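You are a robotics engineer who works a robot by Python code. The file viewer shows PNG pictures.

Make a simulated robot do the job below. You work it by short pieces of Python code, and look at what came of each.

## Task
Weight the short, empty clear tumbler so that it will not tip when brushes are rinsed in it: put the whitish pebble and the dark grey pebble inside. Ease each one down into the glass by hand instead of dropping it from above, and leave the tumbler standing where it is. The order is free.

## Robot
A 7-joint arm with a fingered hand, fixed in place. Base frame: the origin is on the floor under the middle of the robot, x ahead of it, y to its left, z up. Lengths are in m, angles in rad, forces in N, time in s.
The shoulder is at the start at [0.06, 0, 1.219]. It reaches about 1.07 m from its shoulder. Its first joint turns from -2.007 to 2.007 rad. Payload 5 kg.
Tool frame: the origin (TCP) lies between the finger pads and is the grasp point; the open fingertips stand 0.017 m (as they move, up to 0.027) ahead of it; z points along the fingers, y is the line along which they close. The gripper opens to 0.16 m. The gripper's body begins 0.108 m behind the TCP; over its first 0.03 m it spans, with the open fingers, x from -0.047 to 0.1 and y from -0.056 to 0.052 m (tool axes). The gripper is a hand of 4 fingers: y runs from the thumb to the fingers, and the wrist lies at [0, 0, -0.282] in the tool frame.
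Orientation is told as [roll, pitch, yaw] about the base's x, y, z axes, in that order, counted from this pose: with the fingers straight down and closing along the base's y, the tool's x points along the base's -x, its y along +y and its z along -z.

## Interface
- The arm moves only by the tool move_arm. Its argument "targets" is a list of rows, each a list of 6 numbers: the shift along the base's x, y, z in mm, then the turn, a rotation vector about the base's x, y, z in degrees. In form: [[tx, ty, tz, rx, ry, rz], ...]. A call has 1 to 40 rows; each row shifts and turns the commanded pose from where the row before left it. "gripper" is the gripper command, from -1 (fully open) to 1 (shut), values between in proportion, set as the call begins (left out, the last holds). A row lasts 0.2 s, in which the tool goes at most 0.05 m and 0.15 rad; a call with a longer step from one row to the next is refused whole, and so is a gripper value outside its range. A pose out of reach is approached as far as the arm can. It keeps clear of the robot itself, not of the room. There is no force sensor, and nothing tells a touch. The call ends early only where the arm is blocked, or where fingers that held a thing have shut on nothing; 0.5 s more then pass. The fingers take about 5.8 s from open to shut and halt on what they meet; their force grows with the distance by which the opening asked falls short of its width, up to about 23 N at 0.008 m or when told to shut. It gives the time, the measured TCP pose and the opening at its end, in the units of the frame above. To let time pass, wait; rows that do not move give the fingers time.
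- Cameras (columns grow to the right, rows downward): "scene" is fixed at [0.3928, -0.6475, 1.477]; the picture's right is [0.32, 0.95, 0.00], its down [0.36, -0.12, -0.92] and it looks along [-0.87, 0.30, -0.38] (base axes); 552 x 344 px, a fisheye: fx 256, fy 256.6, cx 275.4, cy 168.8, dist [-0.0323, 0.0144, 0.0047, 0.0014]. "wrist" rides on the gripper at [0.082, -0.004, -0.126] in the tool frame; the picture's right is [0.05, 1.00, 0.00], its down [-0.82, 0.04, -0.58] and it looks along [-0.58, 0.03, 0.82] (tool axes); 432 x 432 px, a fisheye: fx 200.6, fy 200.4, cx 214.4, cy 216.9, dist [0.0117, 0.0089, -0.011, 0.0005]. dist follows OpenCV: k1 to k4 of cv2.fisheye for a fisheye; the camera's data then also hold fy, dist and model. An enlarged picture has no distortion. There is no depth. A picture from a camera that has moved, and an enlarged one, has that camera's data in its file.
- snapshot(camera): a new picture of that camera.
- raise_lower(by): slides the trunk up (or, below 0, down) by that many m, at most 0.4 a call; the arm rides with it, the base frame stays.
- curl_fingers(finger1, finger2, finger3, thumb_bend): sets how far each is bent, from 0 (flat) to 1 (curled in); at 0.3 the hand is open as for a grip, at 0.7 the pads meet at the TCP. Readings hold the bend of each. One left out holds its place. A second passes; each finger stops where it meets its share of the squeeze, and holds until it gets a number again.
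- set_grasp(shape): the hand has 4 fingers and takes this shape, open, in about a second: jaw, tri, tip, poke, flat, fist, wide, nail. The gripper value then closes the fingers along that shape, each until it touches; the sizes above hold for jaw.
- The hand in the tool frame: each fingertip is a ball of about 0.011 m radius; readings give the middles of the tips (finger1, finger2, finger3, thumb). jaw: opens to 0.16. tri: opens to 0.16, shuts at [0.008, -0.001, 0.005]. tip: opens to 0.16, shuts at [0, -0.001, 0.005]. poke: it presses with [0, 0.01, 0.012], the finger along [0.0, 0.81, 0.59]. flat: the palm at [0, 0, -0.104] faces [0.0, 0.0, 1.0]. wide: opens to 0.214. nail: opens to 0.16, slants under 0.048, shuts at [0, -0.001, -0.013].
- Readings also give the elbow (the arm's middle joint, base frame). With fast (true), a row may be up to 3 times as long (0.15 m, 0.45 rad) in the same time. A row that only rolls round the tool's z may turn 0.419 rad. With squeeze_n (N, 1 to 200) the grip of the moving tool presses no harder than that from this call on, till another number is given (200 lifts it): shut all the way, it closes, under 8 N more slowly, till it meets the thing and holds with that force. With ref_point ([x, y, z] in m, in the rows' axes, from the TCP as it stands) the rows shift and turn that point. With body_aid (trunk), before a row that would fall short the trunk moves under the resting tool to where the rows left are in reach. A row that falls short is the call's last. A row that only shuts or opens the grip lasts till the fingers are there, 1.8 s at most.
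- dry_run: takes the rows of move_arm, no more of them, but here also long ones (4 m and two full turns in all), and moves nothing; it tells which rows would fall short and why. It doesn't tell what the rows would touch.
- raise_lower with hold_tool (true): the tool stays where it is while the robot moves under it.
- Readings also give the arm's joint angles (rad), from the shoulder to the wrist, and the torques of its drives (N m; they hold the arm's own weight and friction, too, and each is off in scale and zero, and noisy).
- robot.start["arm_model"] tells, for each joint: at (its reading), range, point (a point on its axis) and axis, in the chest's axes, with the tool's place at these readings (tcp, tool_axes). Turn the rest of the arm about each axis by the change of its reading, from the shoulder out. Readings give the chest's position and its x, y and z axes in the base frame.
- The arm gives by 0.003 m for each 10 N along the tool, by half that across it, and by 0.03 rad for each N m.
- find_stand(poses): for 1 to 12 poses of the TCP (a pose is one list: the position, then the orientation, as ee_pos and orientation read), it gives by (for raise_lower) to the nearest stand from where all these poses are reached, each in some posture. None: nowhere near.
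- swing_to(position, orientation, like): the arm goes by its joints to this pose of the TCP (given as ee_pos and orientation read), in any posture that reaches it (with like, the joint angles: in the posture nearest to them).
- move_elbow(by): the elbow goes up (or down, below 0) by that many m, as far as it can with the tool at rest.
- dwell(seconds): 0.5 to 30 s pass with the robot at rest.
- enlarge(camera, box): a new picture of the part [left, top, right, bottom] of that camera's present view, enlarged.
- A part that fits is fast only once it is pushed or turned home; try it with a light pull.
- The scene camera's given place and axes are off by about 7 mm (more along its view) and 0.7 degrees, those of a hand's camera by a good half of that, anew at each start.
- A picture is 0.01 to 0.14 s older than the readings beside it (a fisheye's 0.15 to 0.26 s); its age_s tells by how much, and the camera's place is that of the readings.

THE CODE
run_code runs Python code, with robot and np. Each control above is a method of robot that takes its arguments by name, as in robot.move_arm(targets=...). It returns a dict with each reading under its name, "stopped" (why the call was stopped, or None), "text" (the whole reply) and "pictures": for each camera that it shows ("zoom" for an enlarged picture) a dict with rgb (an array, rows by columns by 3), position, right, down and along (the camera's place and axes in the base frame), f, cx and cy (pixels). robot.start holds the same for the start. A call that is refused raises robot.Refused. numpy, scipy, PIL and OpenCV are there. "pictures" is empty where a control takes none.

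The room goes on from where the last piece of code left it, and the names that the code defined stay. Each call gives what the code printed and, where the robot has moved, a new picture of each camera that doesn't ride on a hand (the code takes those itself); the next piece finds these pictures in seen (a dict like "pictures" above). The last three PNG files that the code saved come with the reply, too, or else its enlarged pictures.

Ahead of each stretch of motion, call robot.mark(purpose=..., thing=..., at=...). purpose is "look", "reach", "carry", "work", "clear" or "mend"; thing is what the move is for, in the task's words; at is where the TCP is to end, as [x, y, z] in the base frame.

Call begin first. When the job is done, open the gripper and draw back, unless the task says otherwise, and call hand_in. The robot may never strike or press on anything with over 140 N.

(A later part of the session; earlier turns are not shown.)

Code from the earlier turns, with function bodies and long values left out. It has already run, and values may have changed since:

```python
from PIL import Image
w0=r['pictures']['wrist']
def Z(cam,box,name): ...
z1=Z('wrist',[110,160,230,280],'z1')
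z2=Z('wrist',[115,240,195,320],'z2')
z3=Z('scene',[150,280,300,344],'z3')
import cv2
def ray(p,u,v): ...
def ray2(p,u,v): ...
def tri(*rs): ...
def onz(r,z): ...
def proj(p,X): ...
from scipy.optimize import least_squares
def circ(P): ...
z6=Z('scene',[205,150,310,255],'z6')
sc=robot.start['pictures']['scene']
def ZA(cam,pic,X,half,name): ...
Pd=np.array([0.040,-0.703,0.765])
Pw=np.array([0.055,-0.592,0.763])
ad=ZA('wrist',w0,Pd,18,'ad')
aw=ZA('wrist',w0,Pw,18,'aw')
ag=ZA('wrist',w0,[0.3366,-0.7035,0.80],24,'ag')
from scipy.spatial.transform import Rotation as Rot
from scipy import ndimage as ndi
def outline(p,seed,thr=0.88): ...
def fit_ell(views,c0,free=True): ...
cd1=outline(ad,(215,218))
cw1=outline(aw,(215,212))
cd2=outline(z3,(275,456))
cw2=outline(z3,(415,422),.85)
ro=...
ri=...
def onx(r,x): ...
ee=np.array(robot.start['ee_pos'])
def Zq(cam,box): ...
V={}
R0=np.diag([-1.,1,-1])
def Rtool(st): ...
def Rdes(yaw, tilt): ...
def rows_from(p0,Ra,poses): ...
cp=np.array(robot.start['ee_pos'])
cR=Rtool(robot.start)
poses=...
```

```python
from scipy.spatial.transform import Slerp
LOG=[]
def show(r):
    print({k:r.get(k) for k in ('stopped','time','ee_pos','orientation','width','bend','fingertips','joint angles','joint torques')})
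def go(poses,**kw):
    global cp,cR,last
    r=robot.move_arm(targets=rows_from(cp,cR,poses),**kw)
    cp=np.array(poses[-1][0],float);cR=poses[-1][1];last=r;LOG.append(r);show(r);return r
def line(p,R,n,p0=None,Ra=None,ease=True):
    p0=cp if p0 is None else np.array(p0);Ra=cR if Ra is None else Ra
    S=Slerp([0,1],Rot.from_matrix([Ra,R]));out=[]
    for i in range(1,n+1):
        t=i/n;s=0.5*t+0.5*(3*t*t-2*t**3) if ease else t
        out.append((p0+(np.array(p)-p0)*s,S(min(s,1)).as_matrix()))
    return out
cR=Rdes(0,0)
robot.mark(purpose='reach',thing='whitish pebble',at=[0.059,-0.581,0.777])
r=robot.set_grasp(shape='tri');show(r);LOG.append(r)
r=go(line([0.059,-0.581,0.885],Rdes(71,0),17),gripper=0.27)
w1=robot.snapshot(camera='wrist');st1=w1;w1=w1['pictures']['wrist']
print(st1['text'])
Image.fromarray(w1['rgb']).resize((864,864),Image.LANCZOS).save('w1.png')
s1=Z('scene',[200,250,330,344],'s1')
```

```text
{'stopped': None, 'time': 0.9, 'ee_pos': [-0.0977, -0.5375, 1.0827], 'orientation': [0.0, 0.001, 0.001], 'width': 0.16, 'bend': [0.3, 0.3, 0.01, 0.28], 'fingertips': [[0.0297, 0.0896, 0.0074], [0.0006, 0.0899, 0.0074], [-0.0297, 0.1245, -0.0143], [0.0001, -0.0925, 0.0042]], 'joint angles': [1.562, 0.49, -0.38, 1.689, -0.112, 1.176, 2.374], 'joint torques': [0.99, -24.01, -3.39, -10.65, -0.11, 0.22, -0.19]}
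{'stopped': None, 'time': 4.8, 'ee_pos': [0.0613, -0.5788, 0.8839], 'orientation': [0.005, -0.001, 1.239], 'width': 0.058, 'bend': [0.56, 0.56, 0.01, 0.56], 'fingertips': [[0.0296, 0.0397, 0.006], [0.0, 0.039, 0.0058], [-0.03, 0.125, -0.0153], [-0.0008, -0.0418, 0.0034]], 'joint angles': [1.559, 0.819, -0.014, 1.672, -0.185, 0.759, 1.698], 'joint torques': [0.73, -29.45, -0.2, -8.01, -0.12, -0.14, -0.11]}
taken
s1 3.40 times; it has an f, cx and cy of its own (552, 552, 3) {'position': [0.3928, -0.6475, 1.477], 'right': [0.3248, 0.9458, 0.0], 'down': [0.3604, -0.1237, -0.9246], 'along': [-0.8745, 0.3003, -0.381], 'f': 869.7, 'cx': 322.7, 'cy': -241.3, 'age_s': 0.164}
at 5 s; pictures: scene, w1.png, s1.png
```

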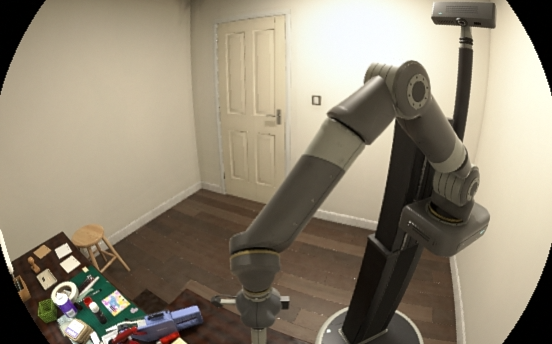

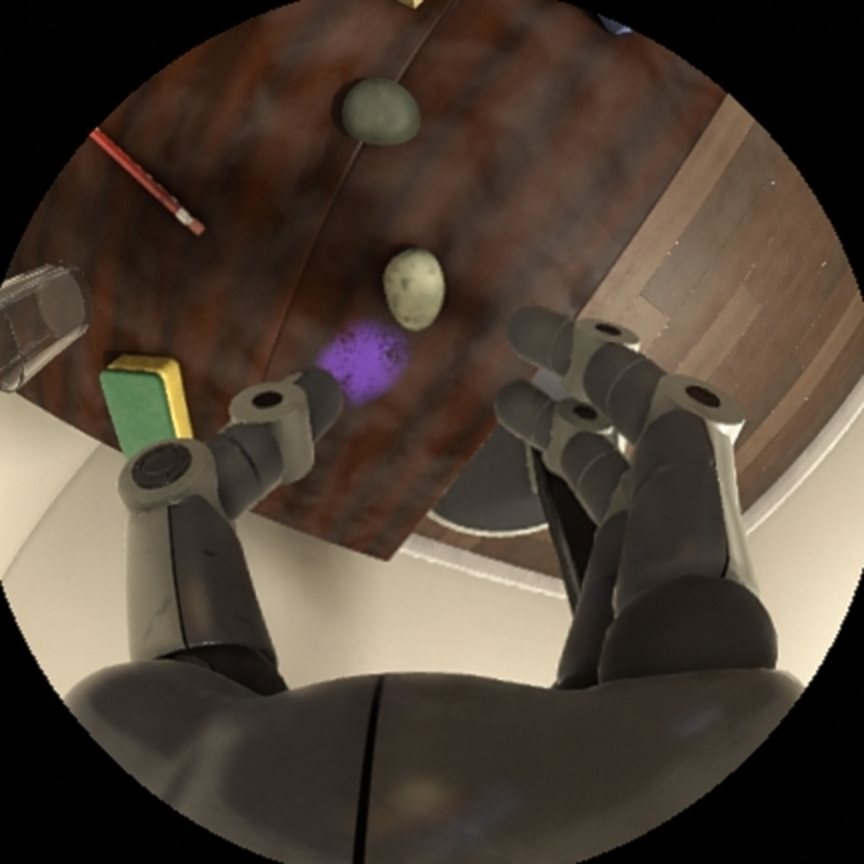

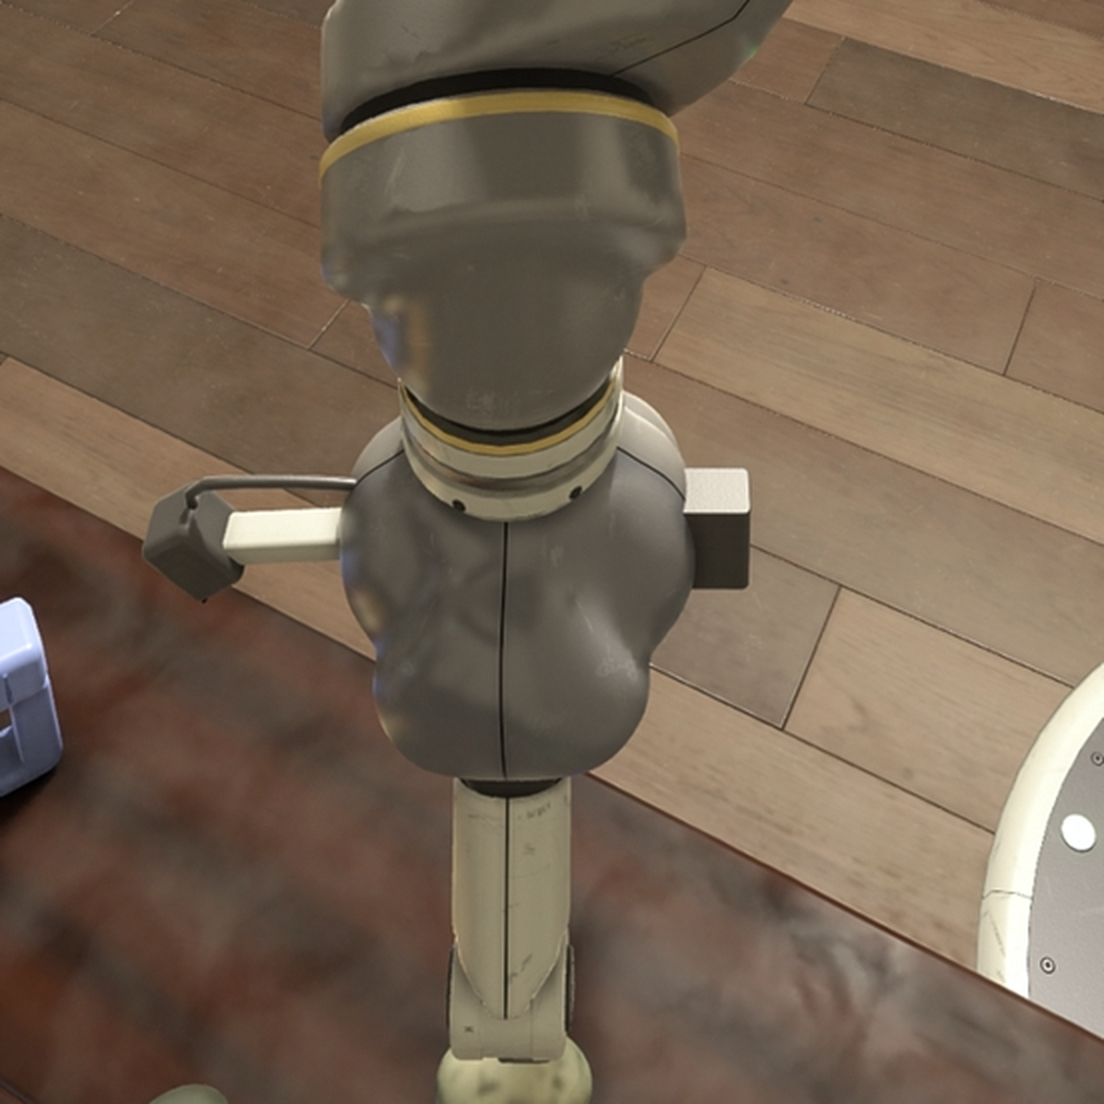

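```python
print({k:v for k,v in w1.items() if k!='rgb'}); print({k:v for k,v in st1.items() if k!='pictures'})
print(last['text'])
b1=Z('wrist',[240,130,390,280],'b1')
b2=Z('wrist',[50,160,180,290],'b2')
b3=Z('wrist',[145,110,245,210],'b3')
```

```text
{'position': array([ 0.0381, -0.6588,  1.0091]), 'right': array([-0.9608,  0.2773,  0.0041]), 'down': array([0.2285, 0.7829, 0.5786]), 'along': array([ 0.1572,  0.5569, -0.8156]), 'f': 200.6, 'cx': 214.4, 'cy': 216.9, 'fy': 200.4, 'dist': array([ 0.0117,  0.0089, -0.011 ,  0.0005]), 'model': 'fisheye', 'age_s': 0.193}
{'stopped': None, 'text': 'taken', 'taken': ''}
time: 4.8
ee_pos: [0.0613, -0.5788, 0.8839]
orientation: [0.005, -0.001, 1.239]
width: 0.058
shape: tri
bend: [0.56, 0.56, 0.01, 0.56]
fingertips: [[0.0296, 0.0397, 0.006], [0.0, 0.039, 0.0058], [-0.03, 0.125, -0.0153], [-0.0008, -0.0418, 0.0034]]
joint angles: [1.559, 0.819, -0.014, 1.672, -0.185, 0.759, 1.698]
joint torques: [0.73, -29.45, -0.2, -8.01, -0.12, -0.14, -0.11]
elbow: [0.0621, -0.3079, 1.4552]
joints allow a turn about the tool's z of: [2.443, -5.061]
trunk travel left (down, up): [-0.828, 0.162]
chest position: [-0.0006, -0.0005, 1.2192]
chest axes: [[1.0, 0.0, -0.0002], [0.0, 1.0, 0.0002], [0.0002, -0.0002, 1.0]]
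b1 1.84 times; it has an f, cx and cy of its own (432, 432, 3) {'position': [0.0381, -0.6588, 1.0091], 'right': [-0.9608, 0.2773, 0.0041], 'down': [0.2285, 0.7829, 0.5786], 'along': [0.1572, 0.5569, -0.8156], 'f': 368.9, 'cx': -47.5, 'cy': 252.4, 'age_s': 0.193}
b2 2.26 times; it has an f, cx and cy of its own (432, 432, 3) {'position': [0.0381, -0.6588, 1.0091], 'right': [-0.9608, 0.2773, 0.0041], 'down': [0.2285, 0.7829, 0.5786], 'along': [0.1572, 0.5569, -0.8156], 'f': 454.0, 'cx': 510.3, 'cy': 188.4, 'age_s': 0.193}
b3 3.71 times; it has an f, cx and cy of its own (432, 432, 3) {'position': [0.0381, -0.6588, 1.0091], 'right': [-0.9608, 0.2773, 0.0041], 'down': [0.2285, 0.7829, 0.5786], 'along': [0.1572, 0.5569, -0.8156], 'f': 744.6, 'cx': 301.1, 'cy': 457.5, 'age_s': 0.193}
at 5 s; pictures: b1.png, b2.png, b3.png
```

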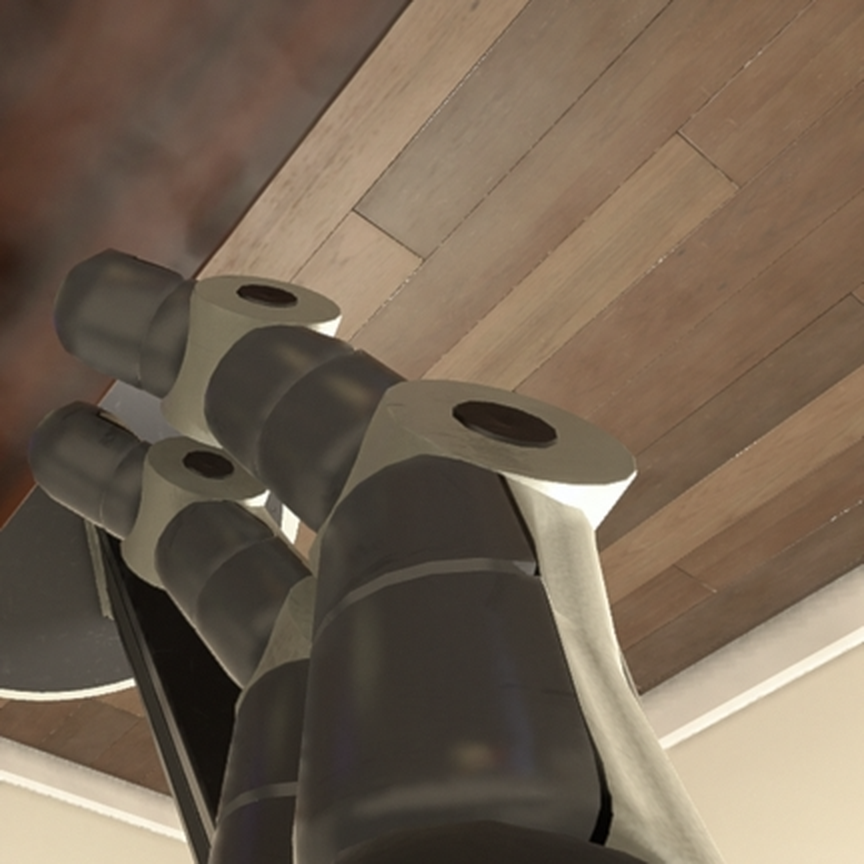

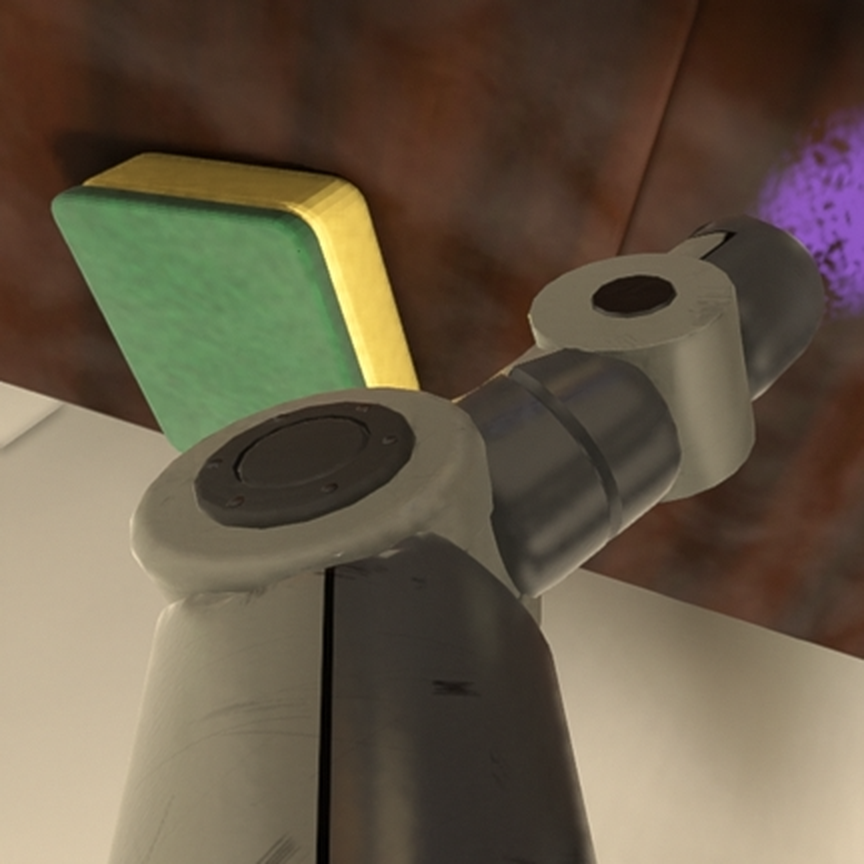

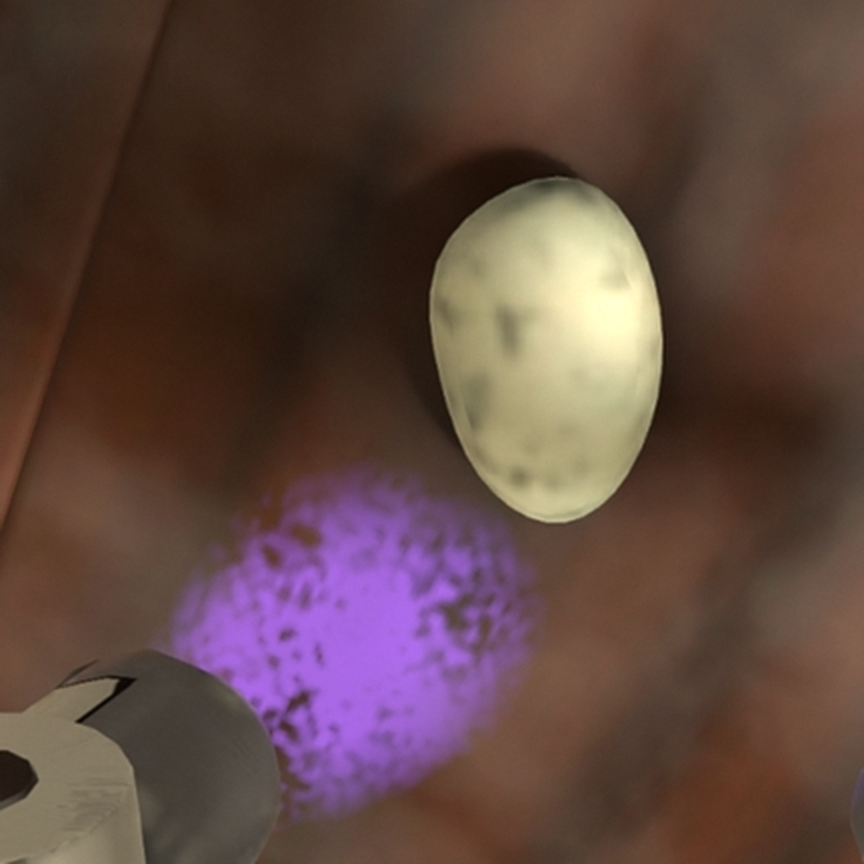

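```python
b4=Z('wrist',[155,20,225,90],'b4')
b5=Z('wrist',[45,100,145,230],'b5')
b6=Z('wrist',[0,125,60,200],'b6')
```

```text
b4 2.64 times; it has an f, cx and cy of its own (432, 432, 3) {'position': [0.0381, -0.6588, 1.0091], 'right': [-0.9608, 0.2773, 0.0041], 'down': [0.2285, 0.7829, 0.5786], 'along': [0.1572, 0.5569, -0.8156], 'f': 529.6, 'cx': 318.2, 'cy': 818.2, 'age_s': 0.193}
b5 2.15 times; it has an f, cx and cy of its own (432, 432, 3) {'position': [0.0381, -0.6588, 1.0091], 'right': [-0.9608, 0.2773, 0.0041], 'down': [0.2285, 0.7829, 0.5786], 'along': [0.1572, 0.5569, -0.8156], 'f': 430.3, 'cx': 579.2, 'cy': 394.7, 'age_s': 0.193}
b6 1.06 times; it has an f, cx and cy of its own (432, 432, 3) {'position': [0.0381, -0.6588, 1.0091], 'right': [-0.9608, 0.2773, 0.0041], 'down': [0.2285, 0.7829, 0.5786], 'along': [0.1572, 0.5569, -0.8156], 'f': 211.8, 'cx': 454.1, 'cy': 454.1, 'age_s': 0.193}
at 5 s; pictures: b4.png, b5.png, b6.png
```

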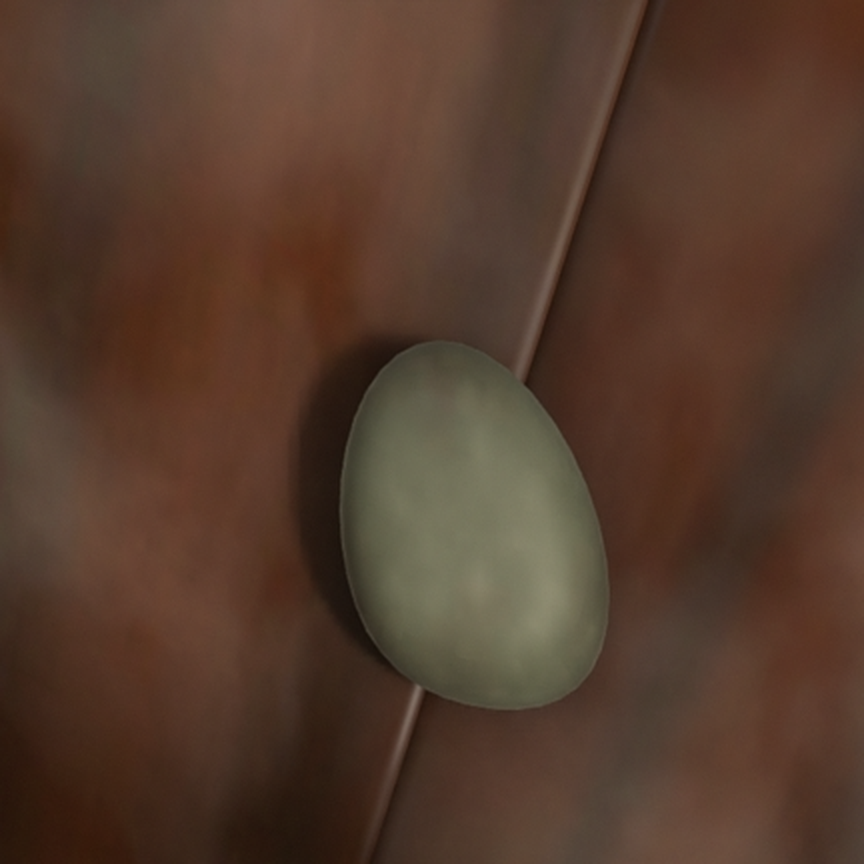

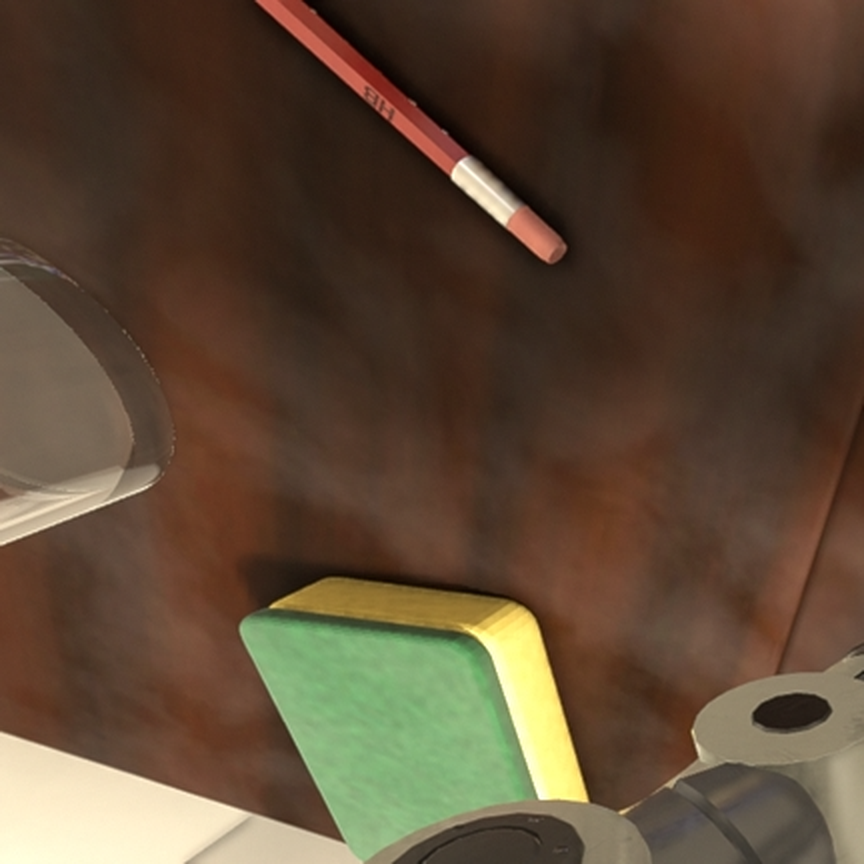

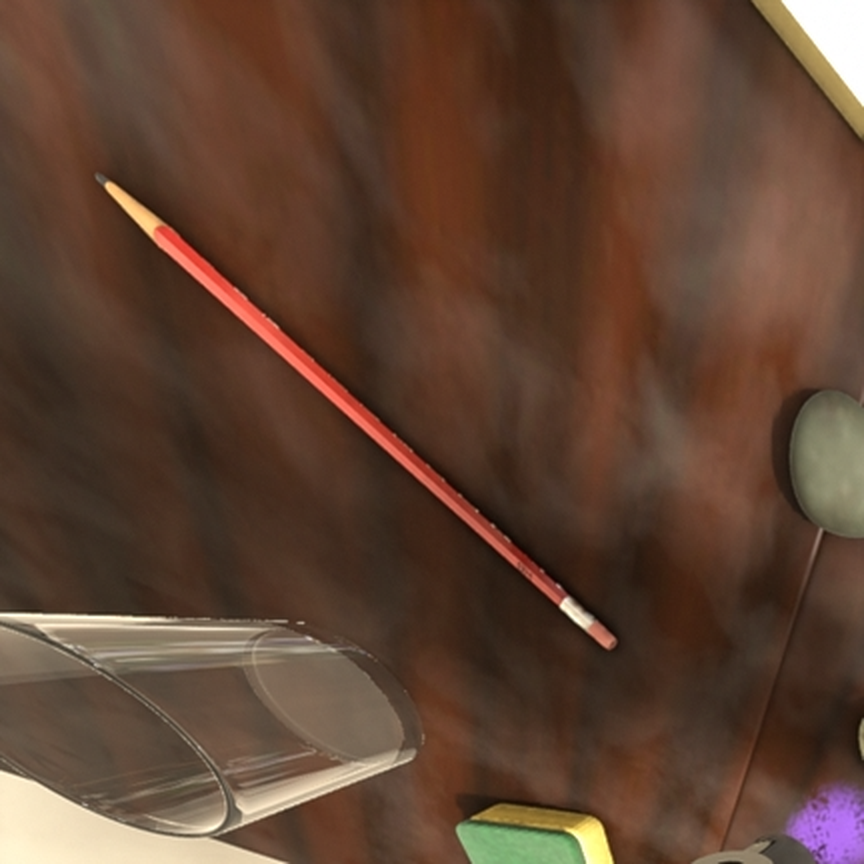

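```python
V[1]=dict(st=last,w=w1,tiles=[b6,Zq('wrist',[100,40,200,140]),Zq('wrist',[200,30,320,150]),Zq('wrist',[130,190,250,290]),Zq('wrist',[290,60,400,170]),Zq('wrist',[170,0,250,50]),b1,b5,b4,b3],hand=[b1,b2])
def ortho(tiles,x0,x1,y0,y1,z,res,fix=lambda p:p):
    xs=np.arange(x0,x1,res);ys=np.arange(y1,y0,-res)
    X,Y=np.meshgrid(xs,ys);P=np.stack([X.ravel(),Y.ravel(),np.full(X.size,z)],1)
    out=np.zeros(X.shape+(3,),np.uint8)
    for t in tiles:
        t=fix(t)
        uv=proj(t,P).astype(np.float32).reshape(X.shape+(2,));H,W=t['rgb'].shape[:2]
        ok=(uv[...,0]>0)&(uv[...,0]<W-1)&(uv[...,1]>0)&(uv[...,1]<H-1)&(((P-t['position'])@t['along']).reshape(X.shape)>0)
        im=cv2.remap(t['rgb'],uv[...,0],uv[...,1],cv2.INTER_CUBIC);out[ok]=im[ok]
    return out
o0=ortho(V[0]['tiles'],-0.2,0.42,-0.9,-0.3,.75,.001);o1=ortho(V[1]['tiles'],-0.2,0.42,-0.9,-0.3,.75,.001)
Image.fromarray(np.hstack([o0,o1])).save('o.png')
t1=Z('wrist',[240,145,320,225],'t1');t2=Z('wrist',[115,170,185,240],'t2')
```

```text
t1 4.50 times; it has an f, cx and cy of its own (432, 432, 3) {'position': [0.0381, -0.6588, 1.0091], 'right': [-0.9608, 0.2773, 0.0041], 'down': [0.2285, 0.7829, 0.5786], 'along': [0.1572, 0.5569, -0.8156], 'f': 902.4, 'cx': -116.0, 'cy': 382.3, 'age_s': 0.193}
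t2 5.36 times; it has an f, cx and cy of its own (432, 432, 3) {'position': [0.0381, -0.6588, 1.0091], 'right': [-0.9608, 0.2773, 0.0041], 'down': [0.2285, 0.7829, 0.5786], 'along': [0.1572, 0.5569, -0.8156], 'f': 1076.1, 'cx': 591.2, 'cy': 287.6, 'age_s': 0.193}
at 5 s; pictures: o.png, t1.png, t2.png
```

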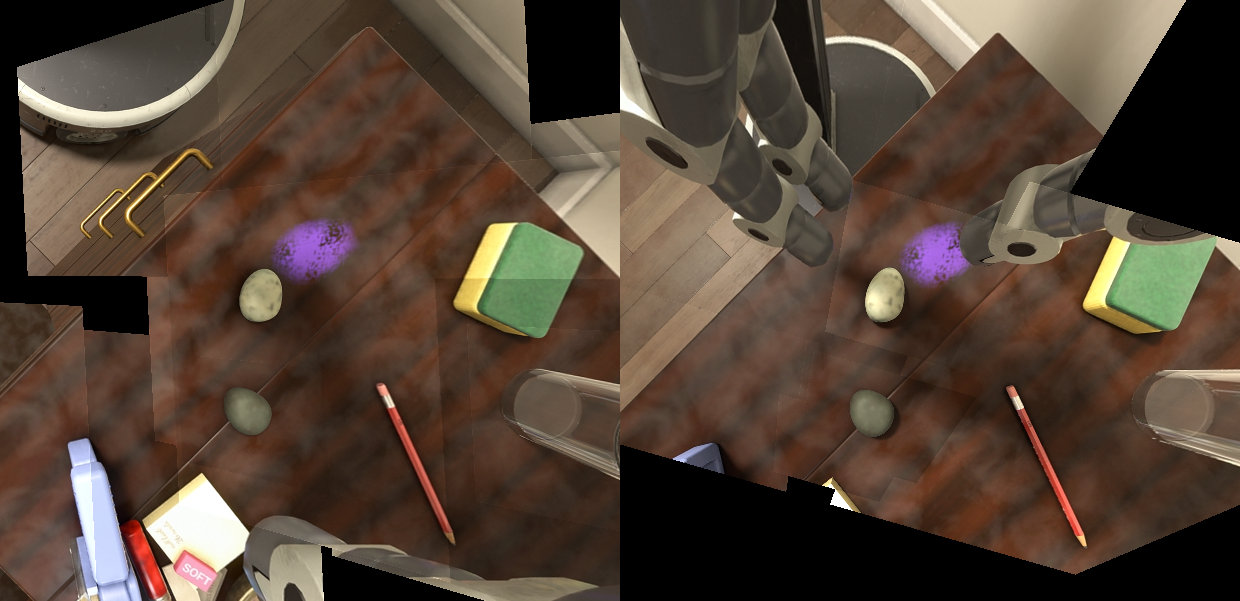

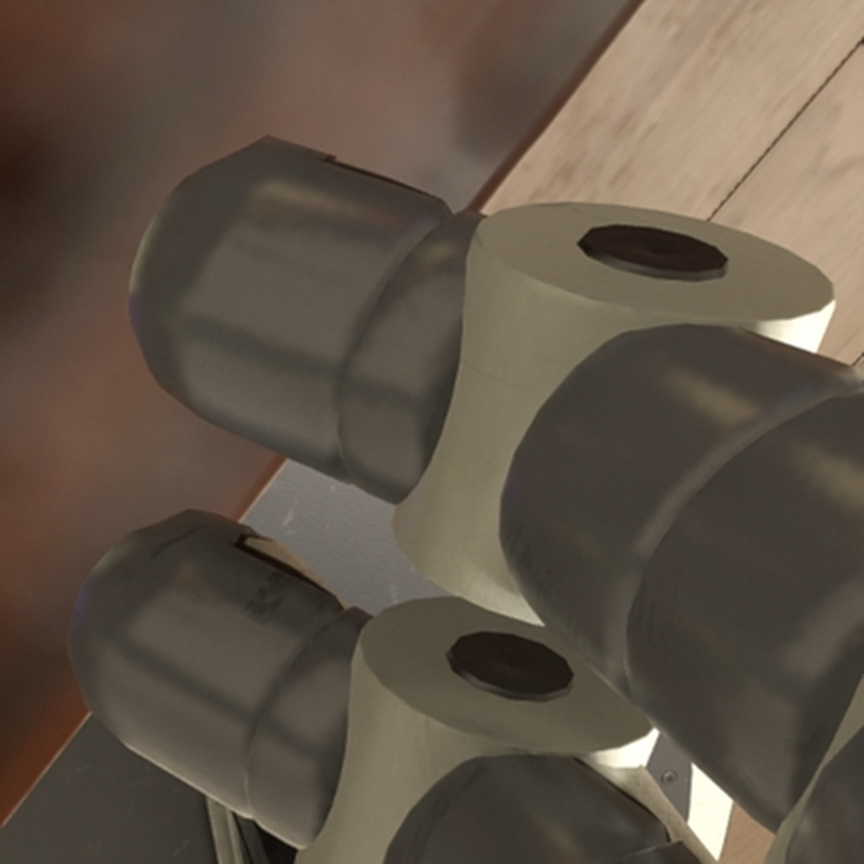

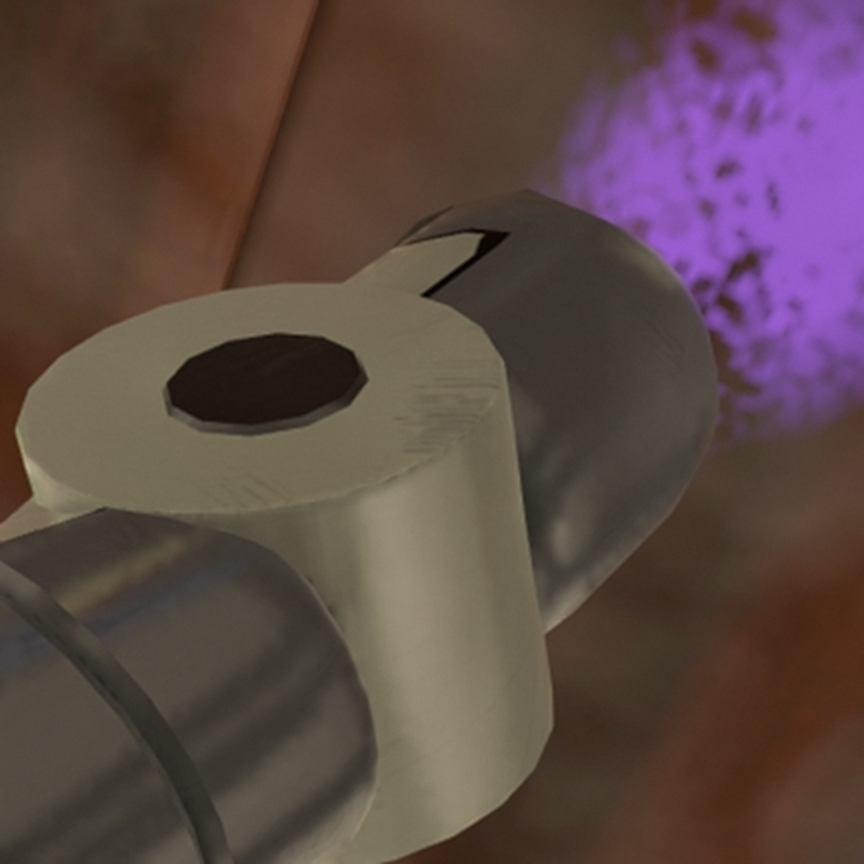

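```python
def feat(o):
    a=o.astype(np.float32);L=np.log(a+8)
    f=np.dstack([L.mean(2),2*(L[...,0]-L[...,1])])
    return cv2.GaussianBlur(f,(0,0),1)-cv2.GaussianBlur(f,(0,0),8)
def tablemask(o):
    a=o.astype(int);return (a.max(2)<150)&(a.max(2)>12)&(a[...,0]>a[...,1]*1.1)
def match(oa,ob,x0,y1,res,z,h=22,s=16,step=18,thr=.8):
    fa,fb=feat(oa),feat(ob);ma,mb=tablemask(oa),tablemask(ob);out=[]
    for v in range(h+s,oa.shape[0]-h-s,step):
        for u in range(h+s,oa.shape[1]-h-s,step):
            if ma[v-h-4:v+h+4,u-h-4:u+h+4].mean()<.99: continue
            c=cv2.matchTemplate(fb[v-h-s:v+h+s+1,u-h-s:u+h+s+1],fa[v-h:v+h+1,u-h:u+h+1],cv2.TM_CCOEFF_NORMED)
            j,i=np.unravel_index(c.argmax(),c.shape)
            if c.max()<thr or min(i,j)==0 or max(i,j)==2*s: continue
            if mb[v+j-s-h:v+j-s+h,u+i-s-h:u+i-s+h].mean()<.98: continue
            g=np.array([(c[j,i+1]-c[j,i-1])/2,(c[j+1,i]-c[j-1,i])/2]);hxy=(c[j+1,i+1]+c[j-1,i-1]-c[j+1,i-1]-c[j-1,i+1])/4
            Hh=np.array([[c[j,i+1]+c[j,i-1]-2*c[j,i],hxy],[hxy,c[j+1,i]+c[j-1,i]-2*c[j,i]]]);d=-np.linalg.solve(Hh,g)
            if abs(d).max()>1.5: continue
            out.append([[x0+u*res,y1-v*res,z],[x0+(u+i-s+d[0])*res,y1-(v+j-s+d[1])*res,z]])
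    return np.array(out)
M01=match(o0,o1,-0.2,-0.3,.001,.75);print(len(M01))
def camR(p):
    A=np.stack([p['right'],p['down'],p['along']],1);u,_,vt=np.linalg.svd(A);return u@vt
for k in V:
    Rt=Rtool(V[k]['st']);print(Rt.T@(V[k]['w']['position']-V[k]['st']['ee_pos']),Rot.from_matrix(Rt.T@camR(V[k]['w'])).as_rotvec())
Rt=Rtool(V[1]['st']);Mp=Rt.T@(w1['position']-V[1]['st']['ee_pos']);MR=Rot.from_matrix([Rtool(V[k]['st']).T@camR(V[k]['w']) for k in V]).mean().as_matrix()
def toolpose(p):
    Rt=camR(p)@MR.T;return np.array(p['position'])-Rt@Mp,Rt
def fixray(p,d,x):  # x: dp(tool), drot(tool)
    e,Rt=toolpose(p);Q=Rt@Rot.from_rotvec(x[3:6]).as_matrix()@Rt.T
    return np.array(p['position'])+Rt@x[:3],d@Q.T
def dirs(p,P):
    d=P-np.array(p['position']);return d/np.linalg.norm(d,axis=-1,keepdims=True)
balls=[(t1,[(130,295),(143,235),(180,182),(225,155),(140,340),(165,388)],[.03,.0394,.006],.011),
(t1,[(68,638),(80,585),(110,550),(150,527),(75,680),(92,714)],[0,.0394,.006],.011),
(t2,[(610,222),(675,268),(708,330),(720,400),(705,460),(672,514)],[0,-.0418,.0036],.013),
(V[0]['hand'][0],[(600,232),(640,268),(657,320),(650,370)],[0,-.092,.004],.013),
(V[0]['hand'][1],[(168,315),(178,278),(207,250),(245,234),(177,348)],[.03,.090,.007],.011),
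(V[0]['hand'][1],[(97,497),(108,463),(135,441),(102,528)],[0,.090,.007],.011),
(V[0]['hand'][1],[(36,645),(46,617),(70,599),(40,668)],[-.03,.090,.007],.011)]
MATCH=[(0,1,M01)]
def hit(o,D,z): return o+D*((z-o[2])/D[:,2])[:,None]
def cres(x,wb=1.,parts=False):
    a=[];b=[]
    for i,j,M in MATCH:
        pa,pb=V[i]['w'],V[j]['w']
        A=hit(*fixray(pa,dirs(pa,M[:,0]),x),x[6]);B=hit(*fixray(pb,dirs(pb,M[:,1]),x),x[6])
        a.append((A-B)[:,:2].ravel())
    for p,q,c,r in balls:
        e,Rt=toolpose(p);o,D=fixray(p,np.array([ray2(p,*u)[1] for u in q]),x)
        b.append(np.linalg.norm(np.cross(D,e+Rt@np.array(c)-o),axis=1)-r)
    if parts: return a,b
    return np.concatenate([np.concatenate(a)/.001,wb*np.concatenate(b)/.001,x[:3]/.003,x[3:6]/.006])
for wb in (0,1):
    s=least_squares(cres,np.r_[np.zeros(6),.75],args=(wb,),loss='soft_l1',x_scale=.001);cal=s.x
    a,b=cres(cal,parts=True);print(wb,cal,np.sqrt(np.diag(np.linalg.inv(s.jac.T@s.jac))),np.median(abs(a[0])),[np.round(k*1000,1).tolist() for k in b])
```

```text
187
[ 0.0811 -0.0022 -0.1248] [-0.4906 -0.4674  1.4679]
[ 0.0831 -0.0035 -0.1253] [-0.4905 -0.4674  1.4675]
0 [-0.0038  0.007   0.      0.0077 -0.0039 -0.0012  0.7491] [0.0008 0.0013 0.003  0.0012 0.0009 0.0061 0.003 ] 0.000630299809191992 [[-3.9, -2.7, -1.0, 0.1, -4.4, -3.9], [-3.7, -2.7, -1.9, -0.8, -3.8, -3.3], [1.7, 2.6, 2.6, 2.6, 2.2, 1.7], [0.7, 0.9, 0.7, 0.9], [-4.4, -2.9, -1.4, 0.2, -4.7], [-4.6, -2.8, -1.1, -4.5], [-4.2, -3.0, -1.6, -4.4]]
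1 [-0.0063  0.0021  0.0026  0.0051 -0.0035 -0.0224  0.7466] [0.0005 0.0004 0.0006 0.0012 0.0006 0.0033 0.0006] 0.0006500893012635622 [[0.1, 0.5, 0.7, 0.5, -0.4, -0.7], [-0.3, 0.0, -0.1, -0.2, -0.6, -0.8], [-0.8, -0.1, 0.2, 0.6, 0.7, 0.8], [-1.5, -0.5, 0.4, 1.6], [-0.2, 0.8, 1.0, 1.0, -1.3], [-0.9, 0.3, 0.8, -1.6], [-1.1, -0.2, 0.2, -1.9]]
at 5 s; pictures: none, as the robot has not moved
```

```python
Mp=np.array([.082,-.0036,-.1256])
def fixp(p,x=None):
    x=cal if x is None else x
    e,Rt=toolpose(p);Q=Rt@Rot.from_rotvec(x[3:6]).as_matrix()@Rt.T;C=Q@camR(p)
    q=dict(p);q['position']=np.array(p['position'])+Rt@x[:3];q['right'],q['down'],q['along']=C.T;return q
def rematch(i,j,box=(-0.2,0.42,-0.9,-0.3),res=.001,**kw):
    z=cal[6];oa=ortho(V[i]['tiles'],*box,z,res,fixp);ob=ortho(V[j]['tiles'],*box,z,res,fixp)
    M=match(oa,ob,box[0],box[3],res,z,**kw)
    for k,v in enumerate((i,j)):
        p=V[v]['w'];q=fixp(p);D=dirs(q,M[:,k])@camR(q)@camR(p).T;M[:,k]=p['position']+D*.3
    return (i,j,M),oa,ob
def tray(p,u,x):
    e,Rt=toolpose(p);o,d=fixray(p,ray2(p,*u)[1],x);return Rt.T@(o-e),Rt.T@d
pts=[((z1,(81,568)),(b6,(96,174))),((z1,(402,458)),(b5,(559,254))),((z1,(351,475)),(b5,(459,166))),((z1,(321,490)),(b5,(378,104)))]
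def cres2(x,wb=1.):
    a,b=cres(x,parts=True);c=[]
    # like joint caps of finger 1 and 2 differ only in x
    A=onx(tray(t1,(653,249),x),.0415);B=onx(tray(t1,(510,662),x),.0115);c+=list((A-B)[1:]/.0005)
    # palm seam lies in y=0
    for u,dist in (((381,680),.06),):
        o,d=tray(w1,u,x);c.append((o+d*dist)[1]/.0007)
    for (p,u),(q,v) in pts:
        c.append(2*np.linalg.norm(np.cross(tri(ray2(fixp(p,x),*u),ray2(fixp(q,x),*v))[0]-fixp(p,x)['position'],ray2(fixp(p,x),*u)[1]))/.0005)
    cres2.c=np.array(c)
    return np.concatenate([np.concatenate(a)/.0012,wb*np.concatenate(b)/.0015,c,x[:3]/.003,x[3:6]/.005])
for it in range(2):
    m,oa,ob=rematch(0,1,s=6,thr=.85);MATCH=[m]
    s=least_squares(cres2,cal,loss='soft_l1',x_scale=.001);cal=s.x
    a,b=cres(cal,parts=True);cres2(cal);print(len(m[2]),cal,np.sqrt(np.diag(np.linalg.inv(s.jac.T@s.jac))),np.median(abs(a[0])),cres2.c,[np.round(k*1000,1).tolist() for k in b])
Image.fromarray(((oa.astype(int)+ob)//2).astype(np.uint8)).resize((1240,1200)).save('o.png')
cw3=outline(b3,(273,175),.85);cd3=outline(b4,(237,262))
ew=fit_ell([(fixp(b3),cw3),(fixp(aw),cw1),(z3,cw2)],Pw);ed=fit_ell([(fixp(b4),cd3),(fixp(ad),cd1),(z3,cd2)],Pd)
```

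```text
171 [-0.0055  0.0029  0.0034  0.0052 -0.0039 -0.0181  0.7454] [0.0004 0.0006 0.0007 0.0014 0.0005 0.0039 0.0008] 0.0006190145334406261 [-0.4937  0.6802 -5.2056  1.5557  1.5931  1.5172  1.5902] [[-0.2, 0.1, 0.3, 0.1, -0.7, -0.8], [-0.5, -0.2, -0.3, -0.4, -0.8, -0.9], [-0.4, 0.4, 0.6, 1.0, 1.0, 1.0], [-0.9, 0.1, 0.8, 1.8], [-0.2, 0.6, 0.6, 0.5, -1.1], [-0.9, 0.1, 0.5, -1.4], [-1.0, -0.2, 0.1, -1.7]]
167 [-0.0055  0.003   0.0035  0.0053 -0.0038 -0.0182  0.7454] [0.0004 0.0006 0.0007 0.0014 0.0005 0.0039 0.0008] 0.0006142801229915146 [-0.5452  0.5819 -5.1561  1.5461  1.5504  1.5589  1.6328] [[-0.2, 0.1, 0.2, 0.1, -0.7, -0.8], [-0.5, -0.2, -0.3, -0.4, -0.8, -0.9], [-0.4, 0.4, 0.6, 1.0, 1.0, 1.1], [-0.9, 0.1, 0.9, 1.9], [-0.2, 0.6, 0.6, 0.5, -1.1], [-0.9, 0.1, 0.5, -1.4], [-1.0, -0.2, 0.1, -1.7]]
c [ 0.0644 -0.588   0.7448] dia [0.0388 0.056  0.0342] yaw 164.48368619647934 off [ 0.0109 -0.0041 -0.0095 -0.0082  0.0094  0.0174] rms 0.0007459790812556037
c [ 0.0515 -0.7017  0.7641] dia [0.0384 0.0447 0.0328] yaw 36.6769064187671 off [-0.0074  0.0054  0.0096 -0.0104  0.0106 -0.0001] rms 0.0005670053592871756
at 5 s; pictures: o.png
```

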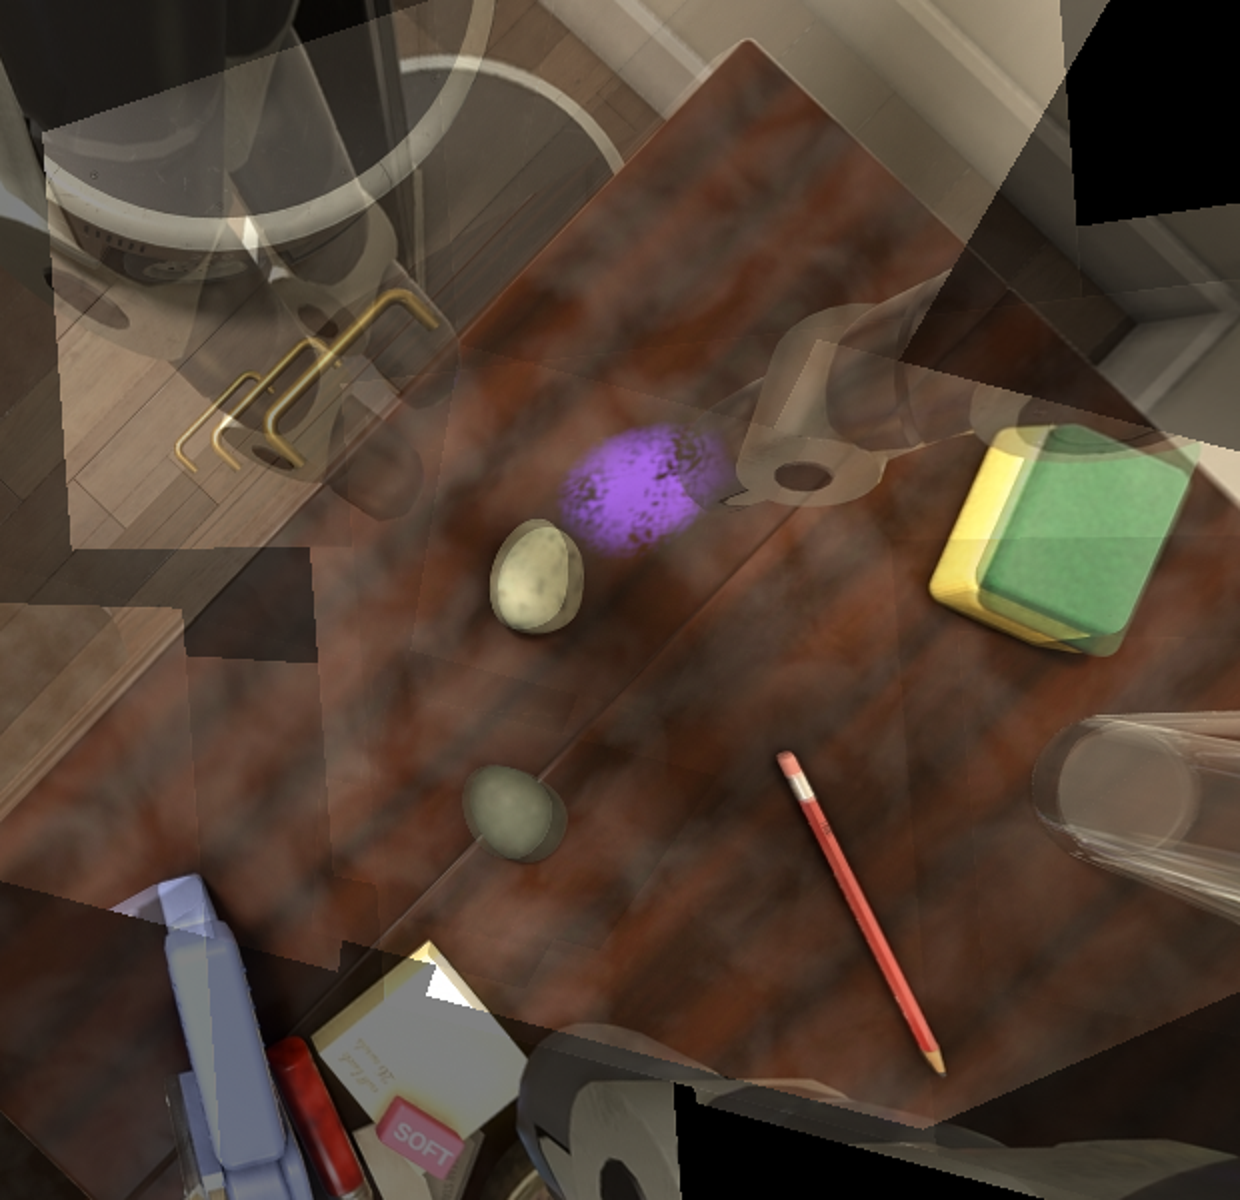

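```python
def fit_ell(views,c0,wts):
    R=[(np.array(p['position']),np.array([ray(p,*q)[1] for q in c])) for p,c in views]
    def res(x):
        M=np.diag(1/x[3:6])@Rot.from_euler('z',x[6]).as_matrix().T
        out=[]
        for i,(o,D) in enumerate(R):
            off=x[7+3*(i-1):10+3*(i-1)] if i else 0
            oo=M@(o-x[:3]-off);DD=D@M.T;DD/=np.linalg.norm(DD,axis=1)[:,None]
            out.append((np.linalg.norm(np.cross(DD,oo),axis=1)-1)*0.018)
        out.append(x[7:]*np.repeat(wts,3))
        return np.concatenate(out)
    best=None
    for y in (0,.8,1.6,2.4):
        s=least_squares(res,np.r_[c0,.025,.018,.014,y,np.zeros(3*(len(views)-1))],x_scale=np.r_[[.01]*6,1,[.01]*(3*(len(views)-1))])
        if best is None or s.cost<best.cost: best=s
    x=best.x;print('c',x[:3],'dia',2*x[3:6],'yaw',np.degrees(x[6])%180,'off',x[7:],'rms',np.sqrt(np.mean(best.fun**2)));return x
ew=fit_ell([(fixp(b3),cw3),(fixp(aw),cw1),(z3,cw2)],Pw,[8,.2]);ed=fit_ell([(fixp(b4),cd3),(fixp(ad),cd1),(z3,cd2)],Pd,[8,.2])
def fit_circle(obs,x0):
    def res(x): return np.array([np.linalg.norm(onz(ray2(fixp(p),*q),x[2])[:2]-x[:2])-x[3] for p,Q in obs for q in Q])
    s=least_squares(res,x0,x_scale=.01);print(s.x,np.std(s.fun));return s.x
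rim1=[(0,622),(60,645),(120,680),(180,730),(222,785),(235,815),(222,835),(190,838),(130,828),(70,803),(20,775)]
fit_circle([(ag,ro),(b6,rim1)],[.35,-.7,.84,.04])
ob0=[(345,175),(380,135),(430,111),(490,103),(560,113),(620,143),(660,185),(675,230)]
print(circ([onz(ray2(fixp(ag),*q),cal[6]) for q in ob0]))
for n,p,q,x in [('f j1 open',V[0]['hand'][1],(538,473),.0425),('f j2 open',V[0]['hand'][1],(388,301),.0415),('f j1',b1,(506,421),.0425),('f j2',t1,(653,249),.0415),('f2 j2',t1,(510,662),.0115),('f j2 in',t1,(480,228),.041),('f j2 out',t1,(835,293),.041),('f j1 in',b1,(385,392),.042),('f j1 out',b1,(637,465),.042),
 ('t j1 open',V[0]['hand'][0],(347,557),.016),('t j2 open',V[0]['hand'][0],(431,318),.014),('t j1',b2,(305,455),.016),('t j2',t2,(266,380),.014)]:
    print(n,onx(tray(p,q,cal),x))
```

```text
c [ 0.0634 -0.5903  0.7566] dia [0.0371 0.054  0.0332] yaw 164.17168193953248 off [ 0.0002  0.0002  0.0001 -0.0022  0.0107  0.0162] rms 0.0008616089531435127
c [ 0.0519 -0.7026  0.7582] dia [0.0393 0.0457 0.0355] yaw 36.14319036571981 off [ 0.      0.0002 -0.     -0.0146  0.0109 -0.002 ] rms 0.0006539596558215454
[ 0.3435 -0.6924  0.8421  0.0403] 0.0005086435515044744
(array([ 0.3502, -0.6947]), np.float64(0.036), np.float64(0.0004))
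f j1 open [ 0.0425  0.0718 -0.056 ]
f j2 open [ 0.0415  0.0865 -0.0163]
f j1 [ 0.0425  0.0656 -0.0523]
f j2 [ 0.0415  0.0559 -0.0124]
f2 j2 [ 0.0115  0.0562 -0.0127]
f j2 in [ 0.041   0.0462 -0.0091]
f j2 out [ 0.041   0.0655 -0.0167]
f j1 in [ 0.042   0.056  -0.0458]
f j1 out [ 0.042   0.0747 -0.0592]
t j1 open [ 0.016  -0.066  -0.0571]
t j2 open [ 0.014  -0.0816 -0.0223]
t j1 [ 0.016  -0.0649 -0.0568]
t j2 [ 0.014  -0.0468 -0.0212]
at 5 s; pictures: none, as the robot has not moved
```

```python
def ov(p,c):
    a=p['rgb'].copy()
    for u,v in c: a[v,u]=(0,255,255)
    u,v=c.mean(0).astype(int);h=int(abs(c-[u,v]).max()+12)
    return cv2.resize(a[max(0,v-h):v+h,max(0,u-h):u+h],(400,400),interpolation=cv2.INTER_NEAREST)
Image.fromarray(np.vstack([np.hstack([ov(b3,cw3),ov(aw,cw1),ov(z3,cw2)]),np.hstack([ov(b4,cd3),ov(ad,cd1),ov(z3,cd2)])])).save('ov.png')
for a_,b_ in [((508,325),(353,482)),((617,278),(345,368)),((517,477),(507,521)),((446,313),(293,428)),((476,398),(415,527))]:
    print(tri(ray2(fixp(b3),*a_),ray2(fixp(aw),*b_)))
```

```text
(array([ 0.0669, -0.5994,  0.7696]), [0.0007, 0.0007])
(array([ 0.0494, -0.6008,  0.7663]), [0.0008, 0.0008])
(array([ 0.0728, -0.5761,  0.768 ]), [0.0007, 0.0007])
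(array([ 0.0726, -0.6059,  0.7543]), [0.0068, 0.0068])
(array([ 0.0751, -0.59  ,  0.7681]), [0.0004, 0.0004])
at 5 s; pictures: ov.png
```

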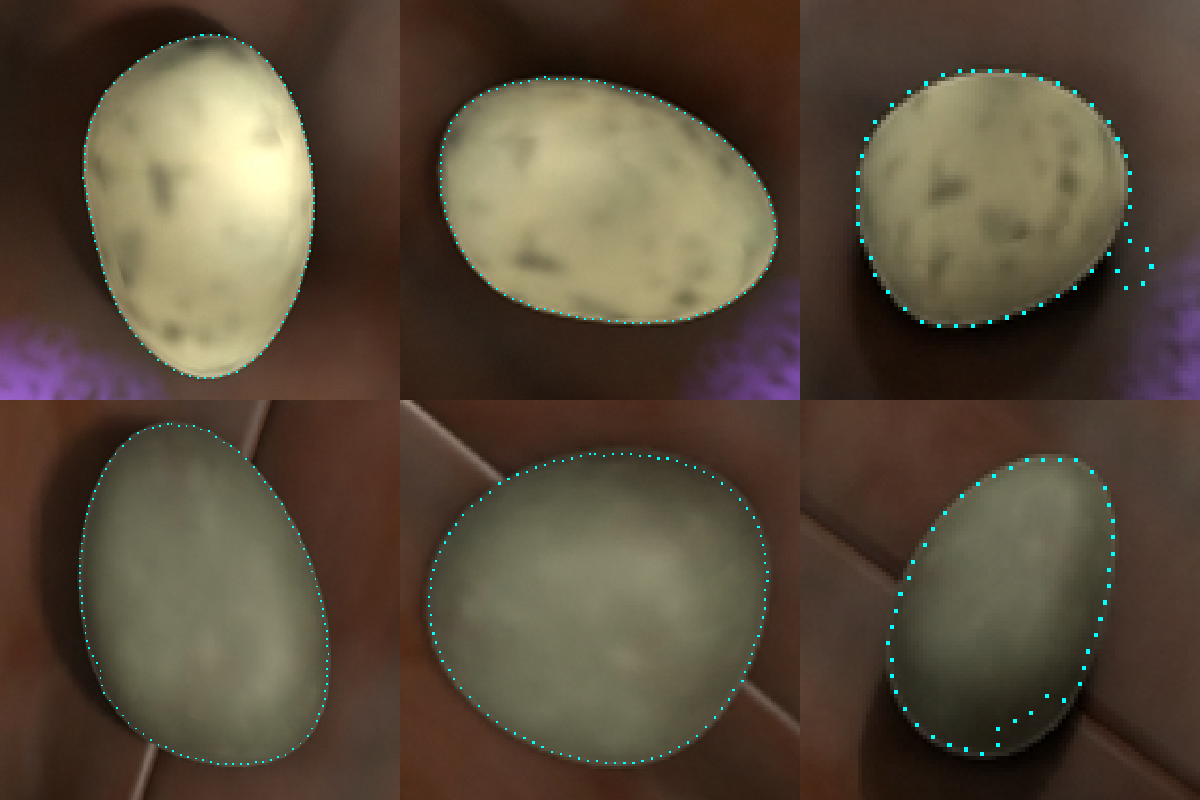

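```python
def curl(**kw):
    global last
    r=robot.curl_fingers(**kw);last=r;LOG.append(r);show(r);return r
def W(name):
    w=robot.snapshot(camera='wrist')['pictures']['wrist'];Image.fromarray(w['rgb']).resize((864,864),Image.LANCZOS).save(name+'.png')
    e,Rt=toolpose(w);print('cam-derived tcp',e,'cmd',cp,'rot err deg',Rot.from_matrix(Rt@cR.T).as_rotvec(degrees=True));return w
robot.mark(purpose='reach',thing='whitish pebble',at=[0.095,-0.588,0.767])
r=curl(finger1=0.44,finger2=0.44,thumb_bend=0.73)
w2=W('w2')
c1=Z('wrist',[260,135,390,265],'c1');c2=Z('wrist',[100,160,240,300],'c2')
```

```text
{'stopped': None, 'time': 5.9, 'ee_pos': [0.06, -0.5789, 0.8846], 'orientation': [0.005, 0.001, 1.237], 'width': 0.0618, 'bend': [0.44, 0.44, 0.01, 0.72], 'fingertips': [[0.0296, 0.0633, 0.0063], [0.0002, 0.0627, 0.0061], [-0.03, 0.125, -0.0153], [0.0002, -0.0082, 0.0014]], 'joint angles': [1.56, 0.817, -0.014, 1.674, -0.185, 0.759, 1.7], 'joint torques': [0.05, -28.33, -0.33, -8.05, -0.12, 0.2, -0.13]}
cam-derived tcp [ 0.0596 -0.5785  0.8844] cmd [ 0.059 -0.581  0.885] rot err deg [ 0.0613  0.1791 -0.0826]
c1 2.04 times; it has an f, cx and cy of its own (432, 432, 3) {'position': [0.0366, -0.6573, 1.01], 'right': [-0.9604, 0.2787, 0.0026], 'down': [0.2289, 0.7834, 0.5778], 'along': [0.159, 0.5554, -0.8162], 'f': 410.2, 'cx': -95.2, 'cy': 270.7, 'age_s': 0.17}
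c2 2.62 times; it has an f, cx and cy of its own (432, 432, 3) {'position': [0.0366, -0.6573, 1.01], 'right': [-0.9604, 0.2787, 0.0026], 'down': [0.2289, 0.7834, 0.5778], 'along': [0.159, 0.5554, -0.8162], 'f': 524.7, 'cx': 359.2, 'cy': 171.6, 'age_s': 0.17}
at 6 s; pictures: scene, w2.png, c1.png, c2.png
```

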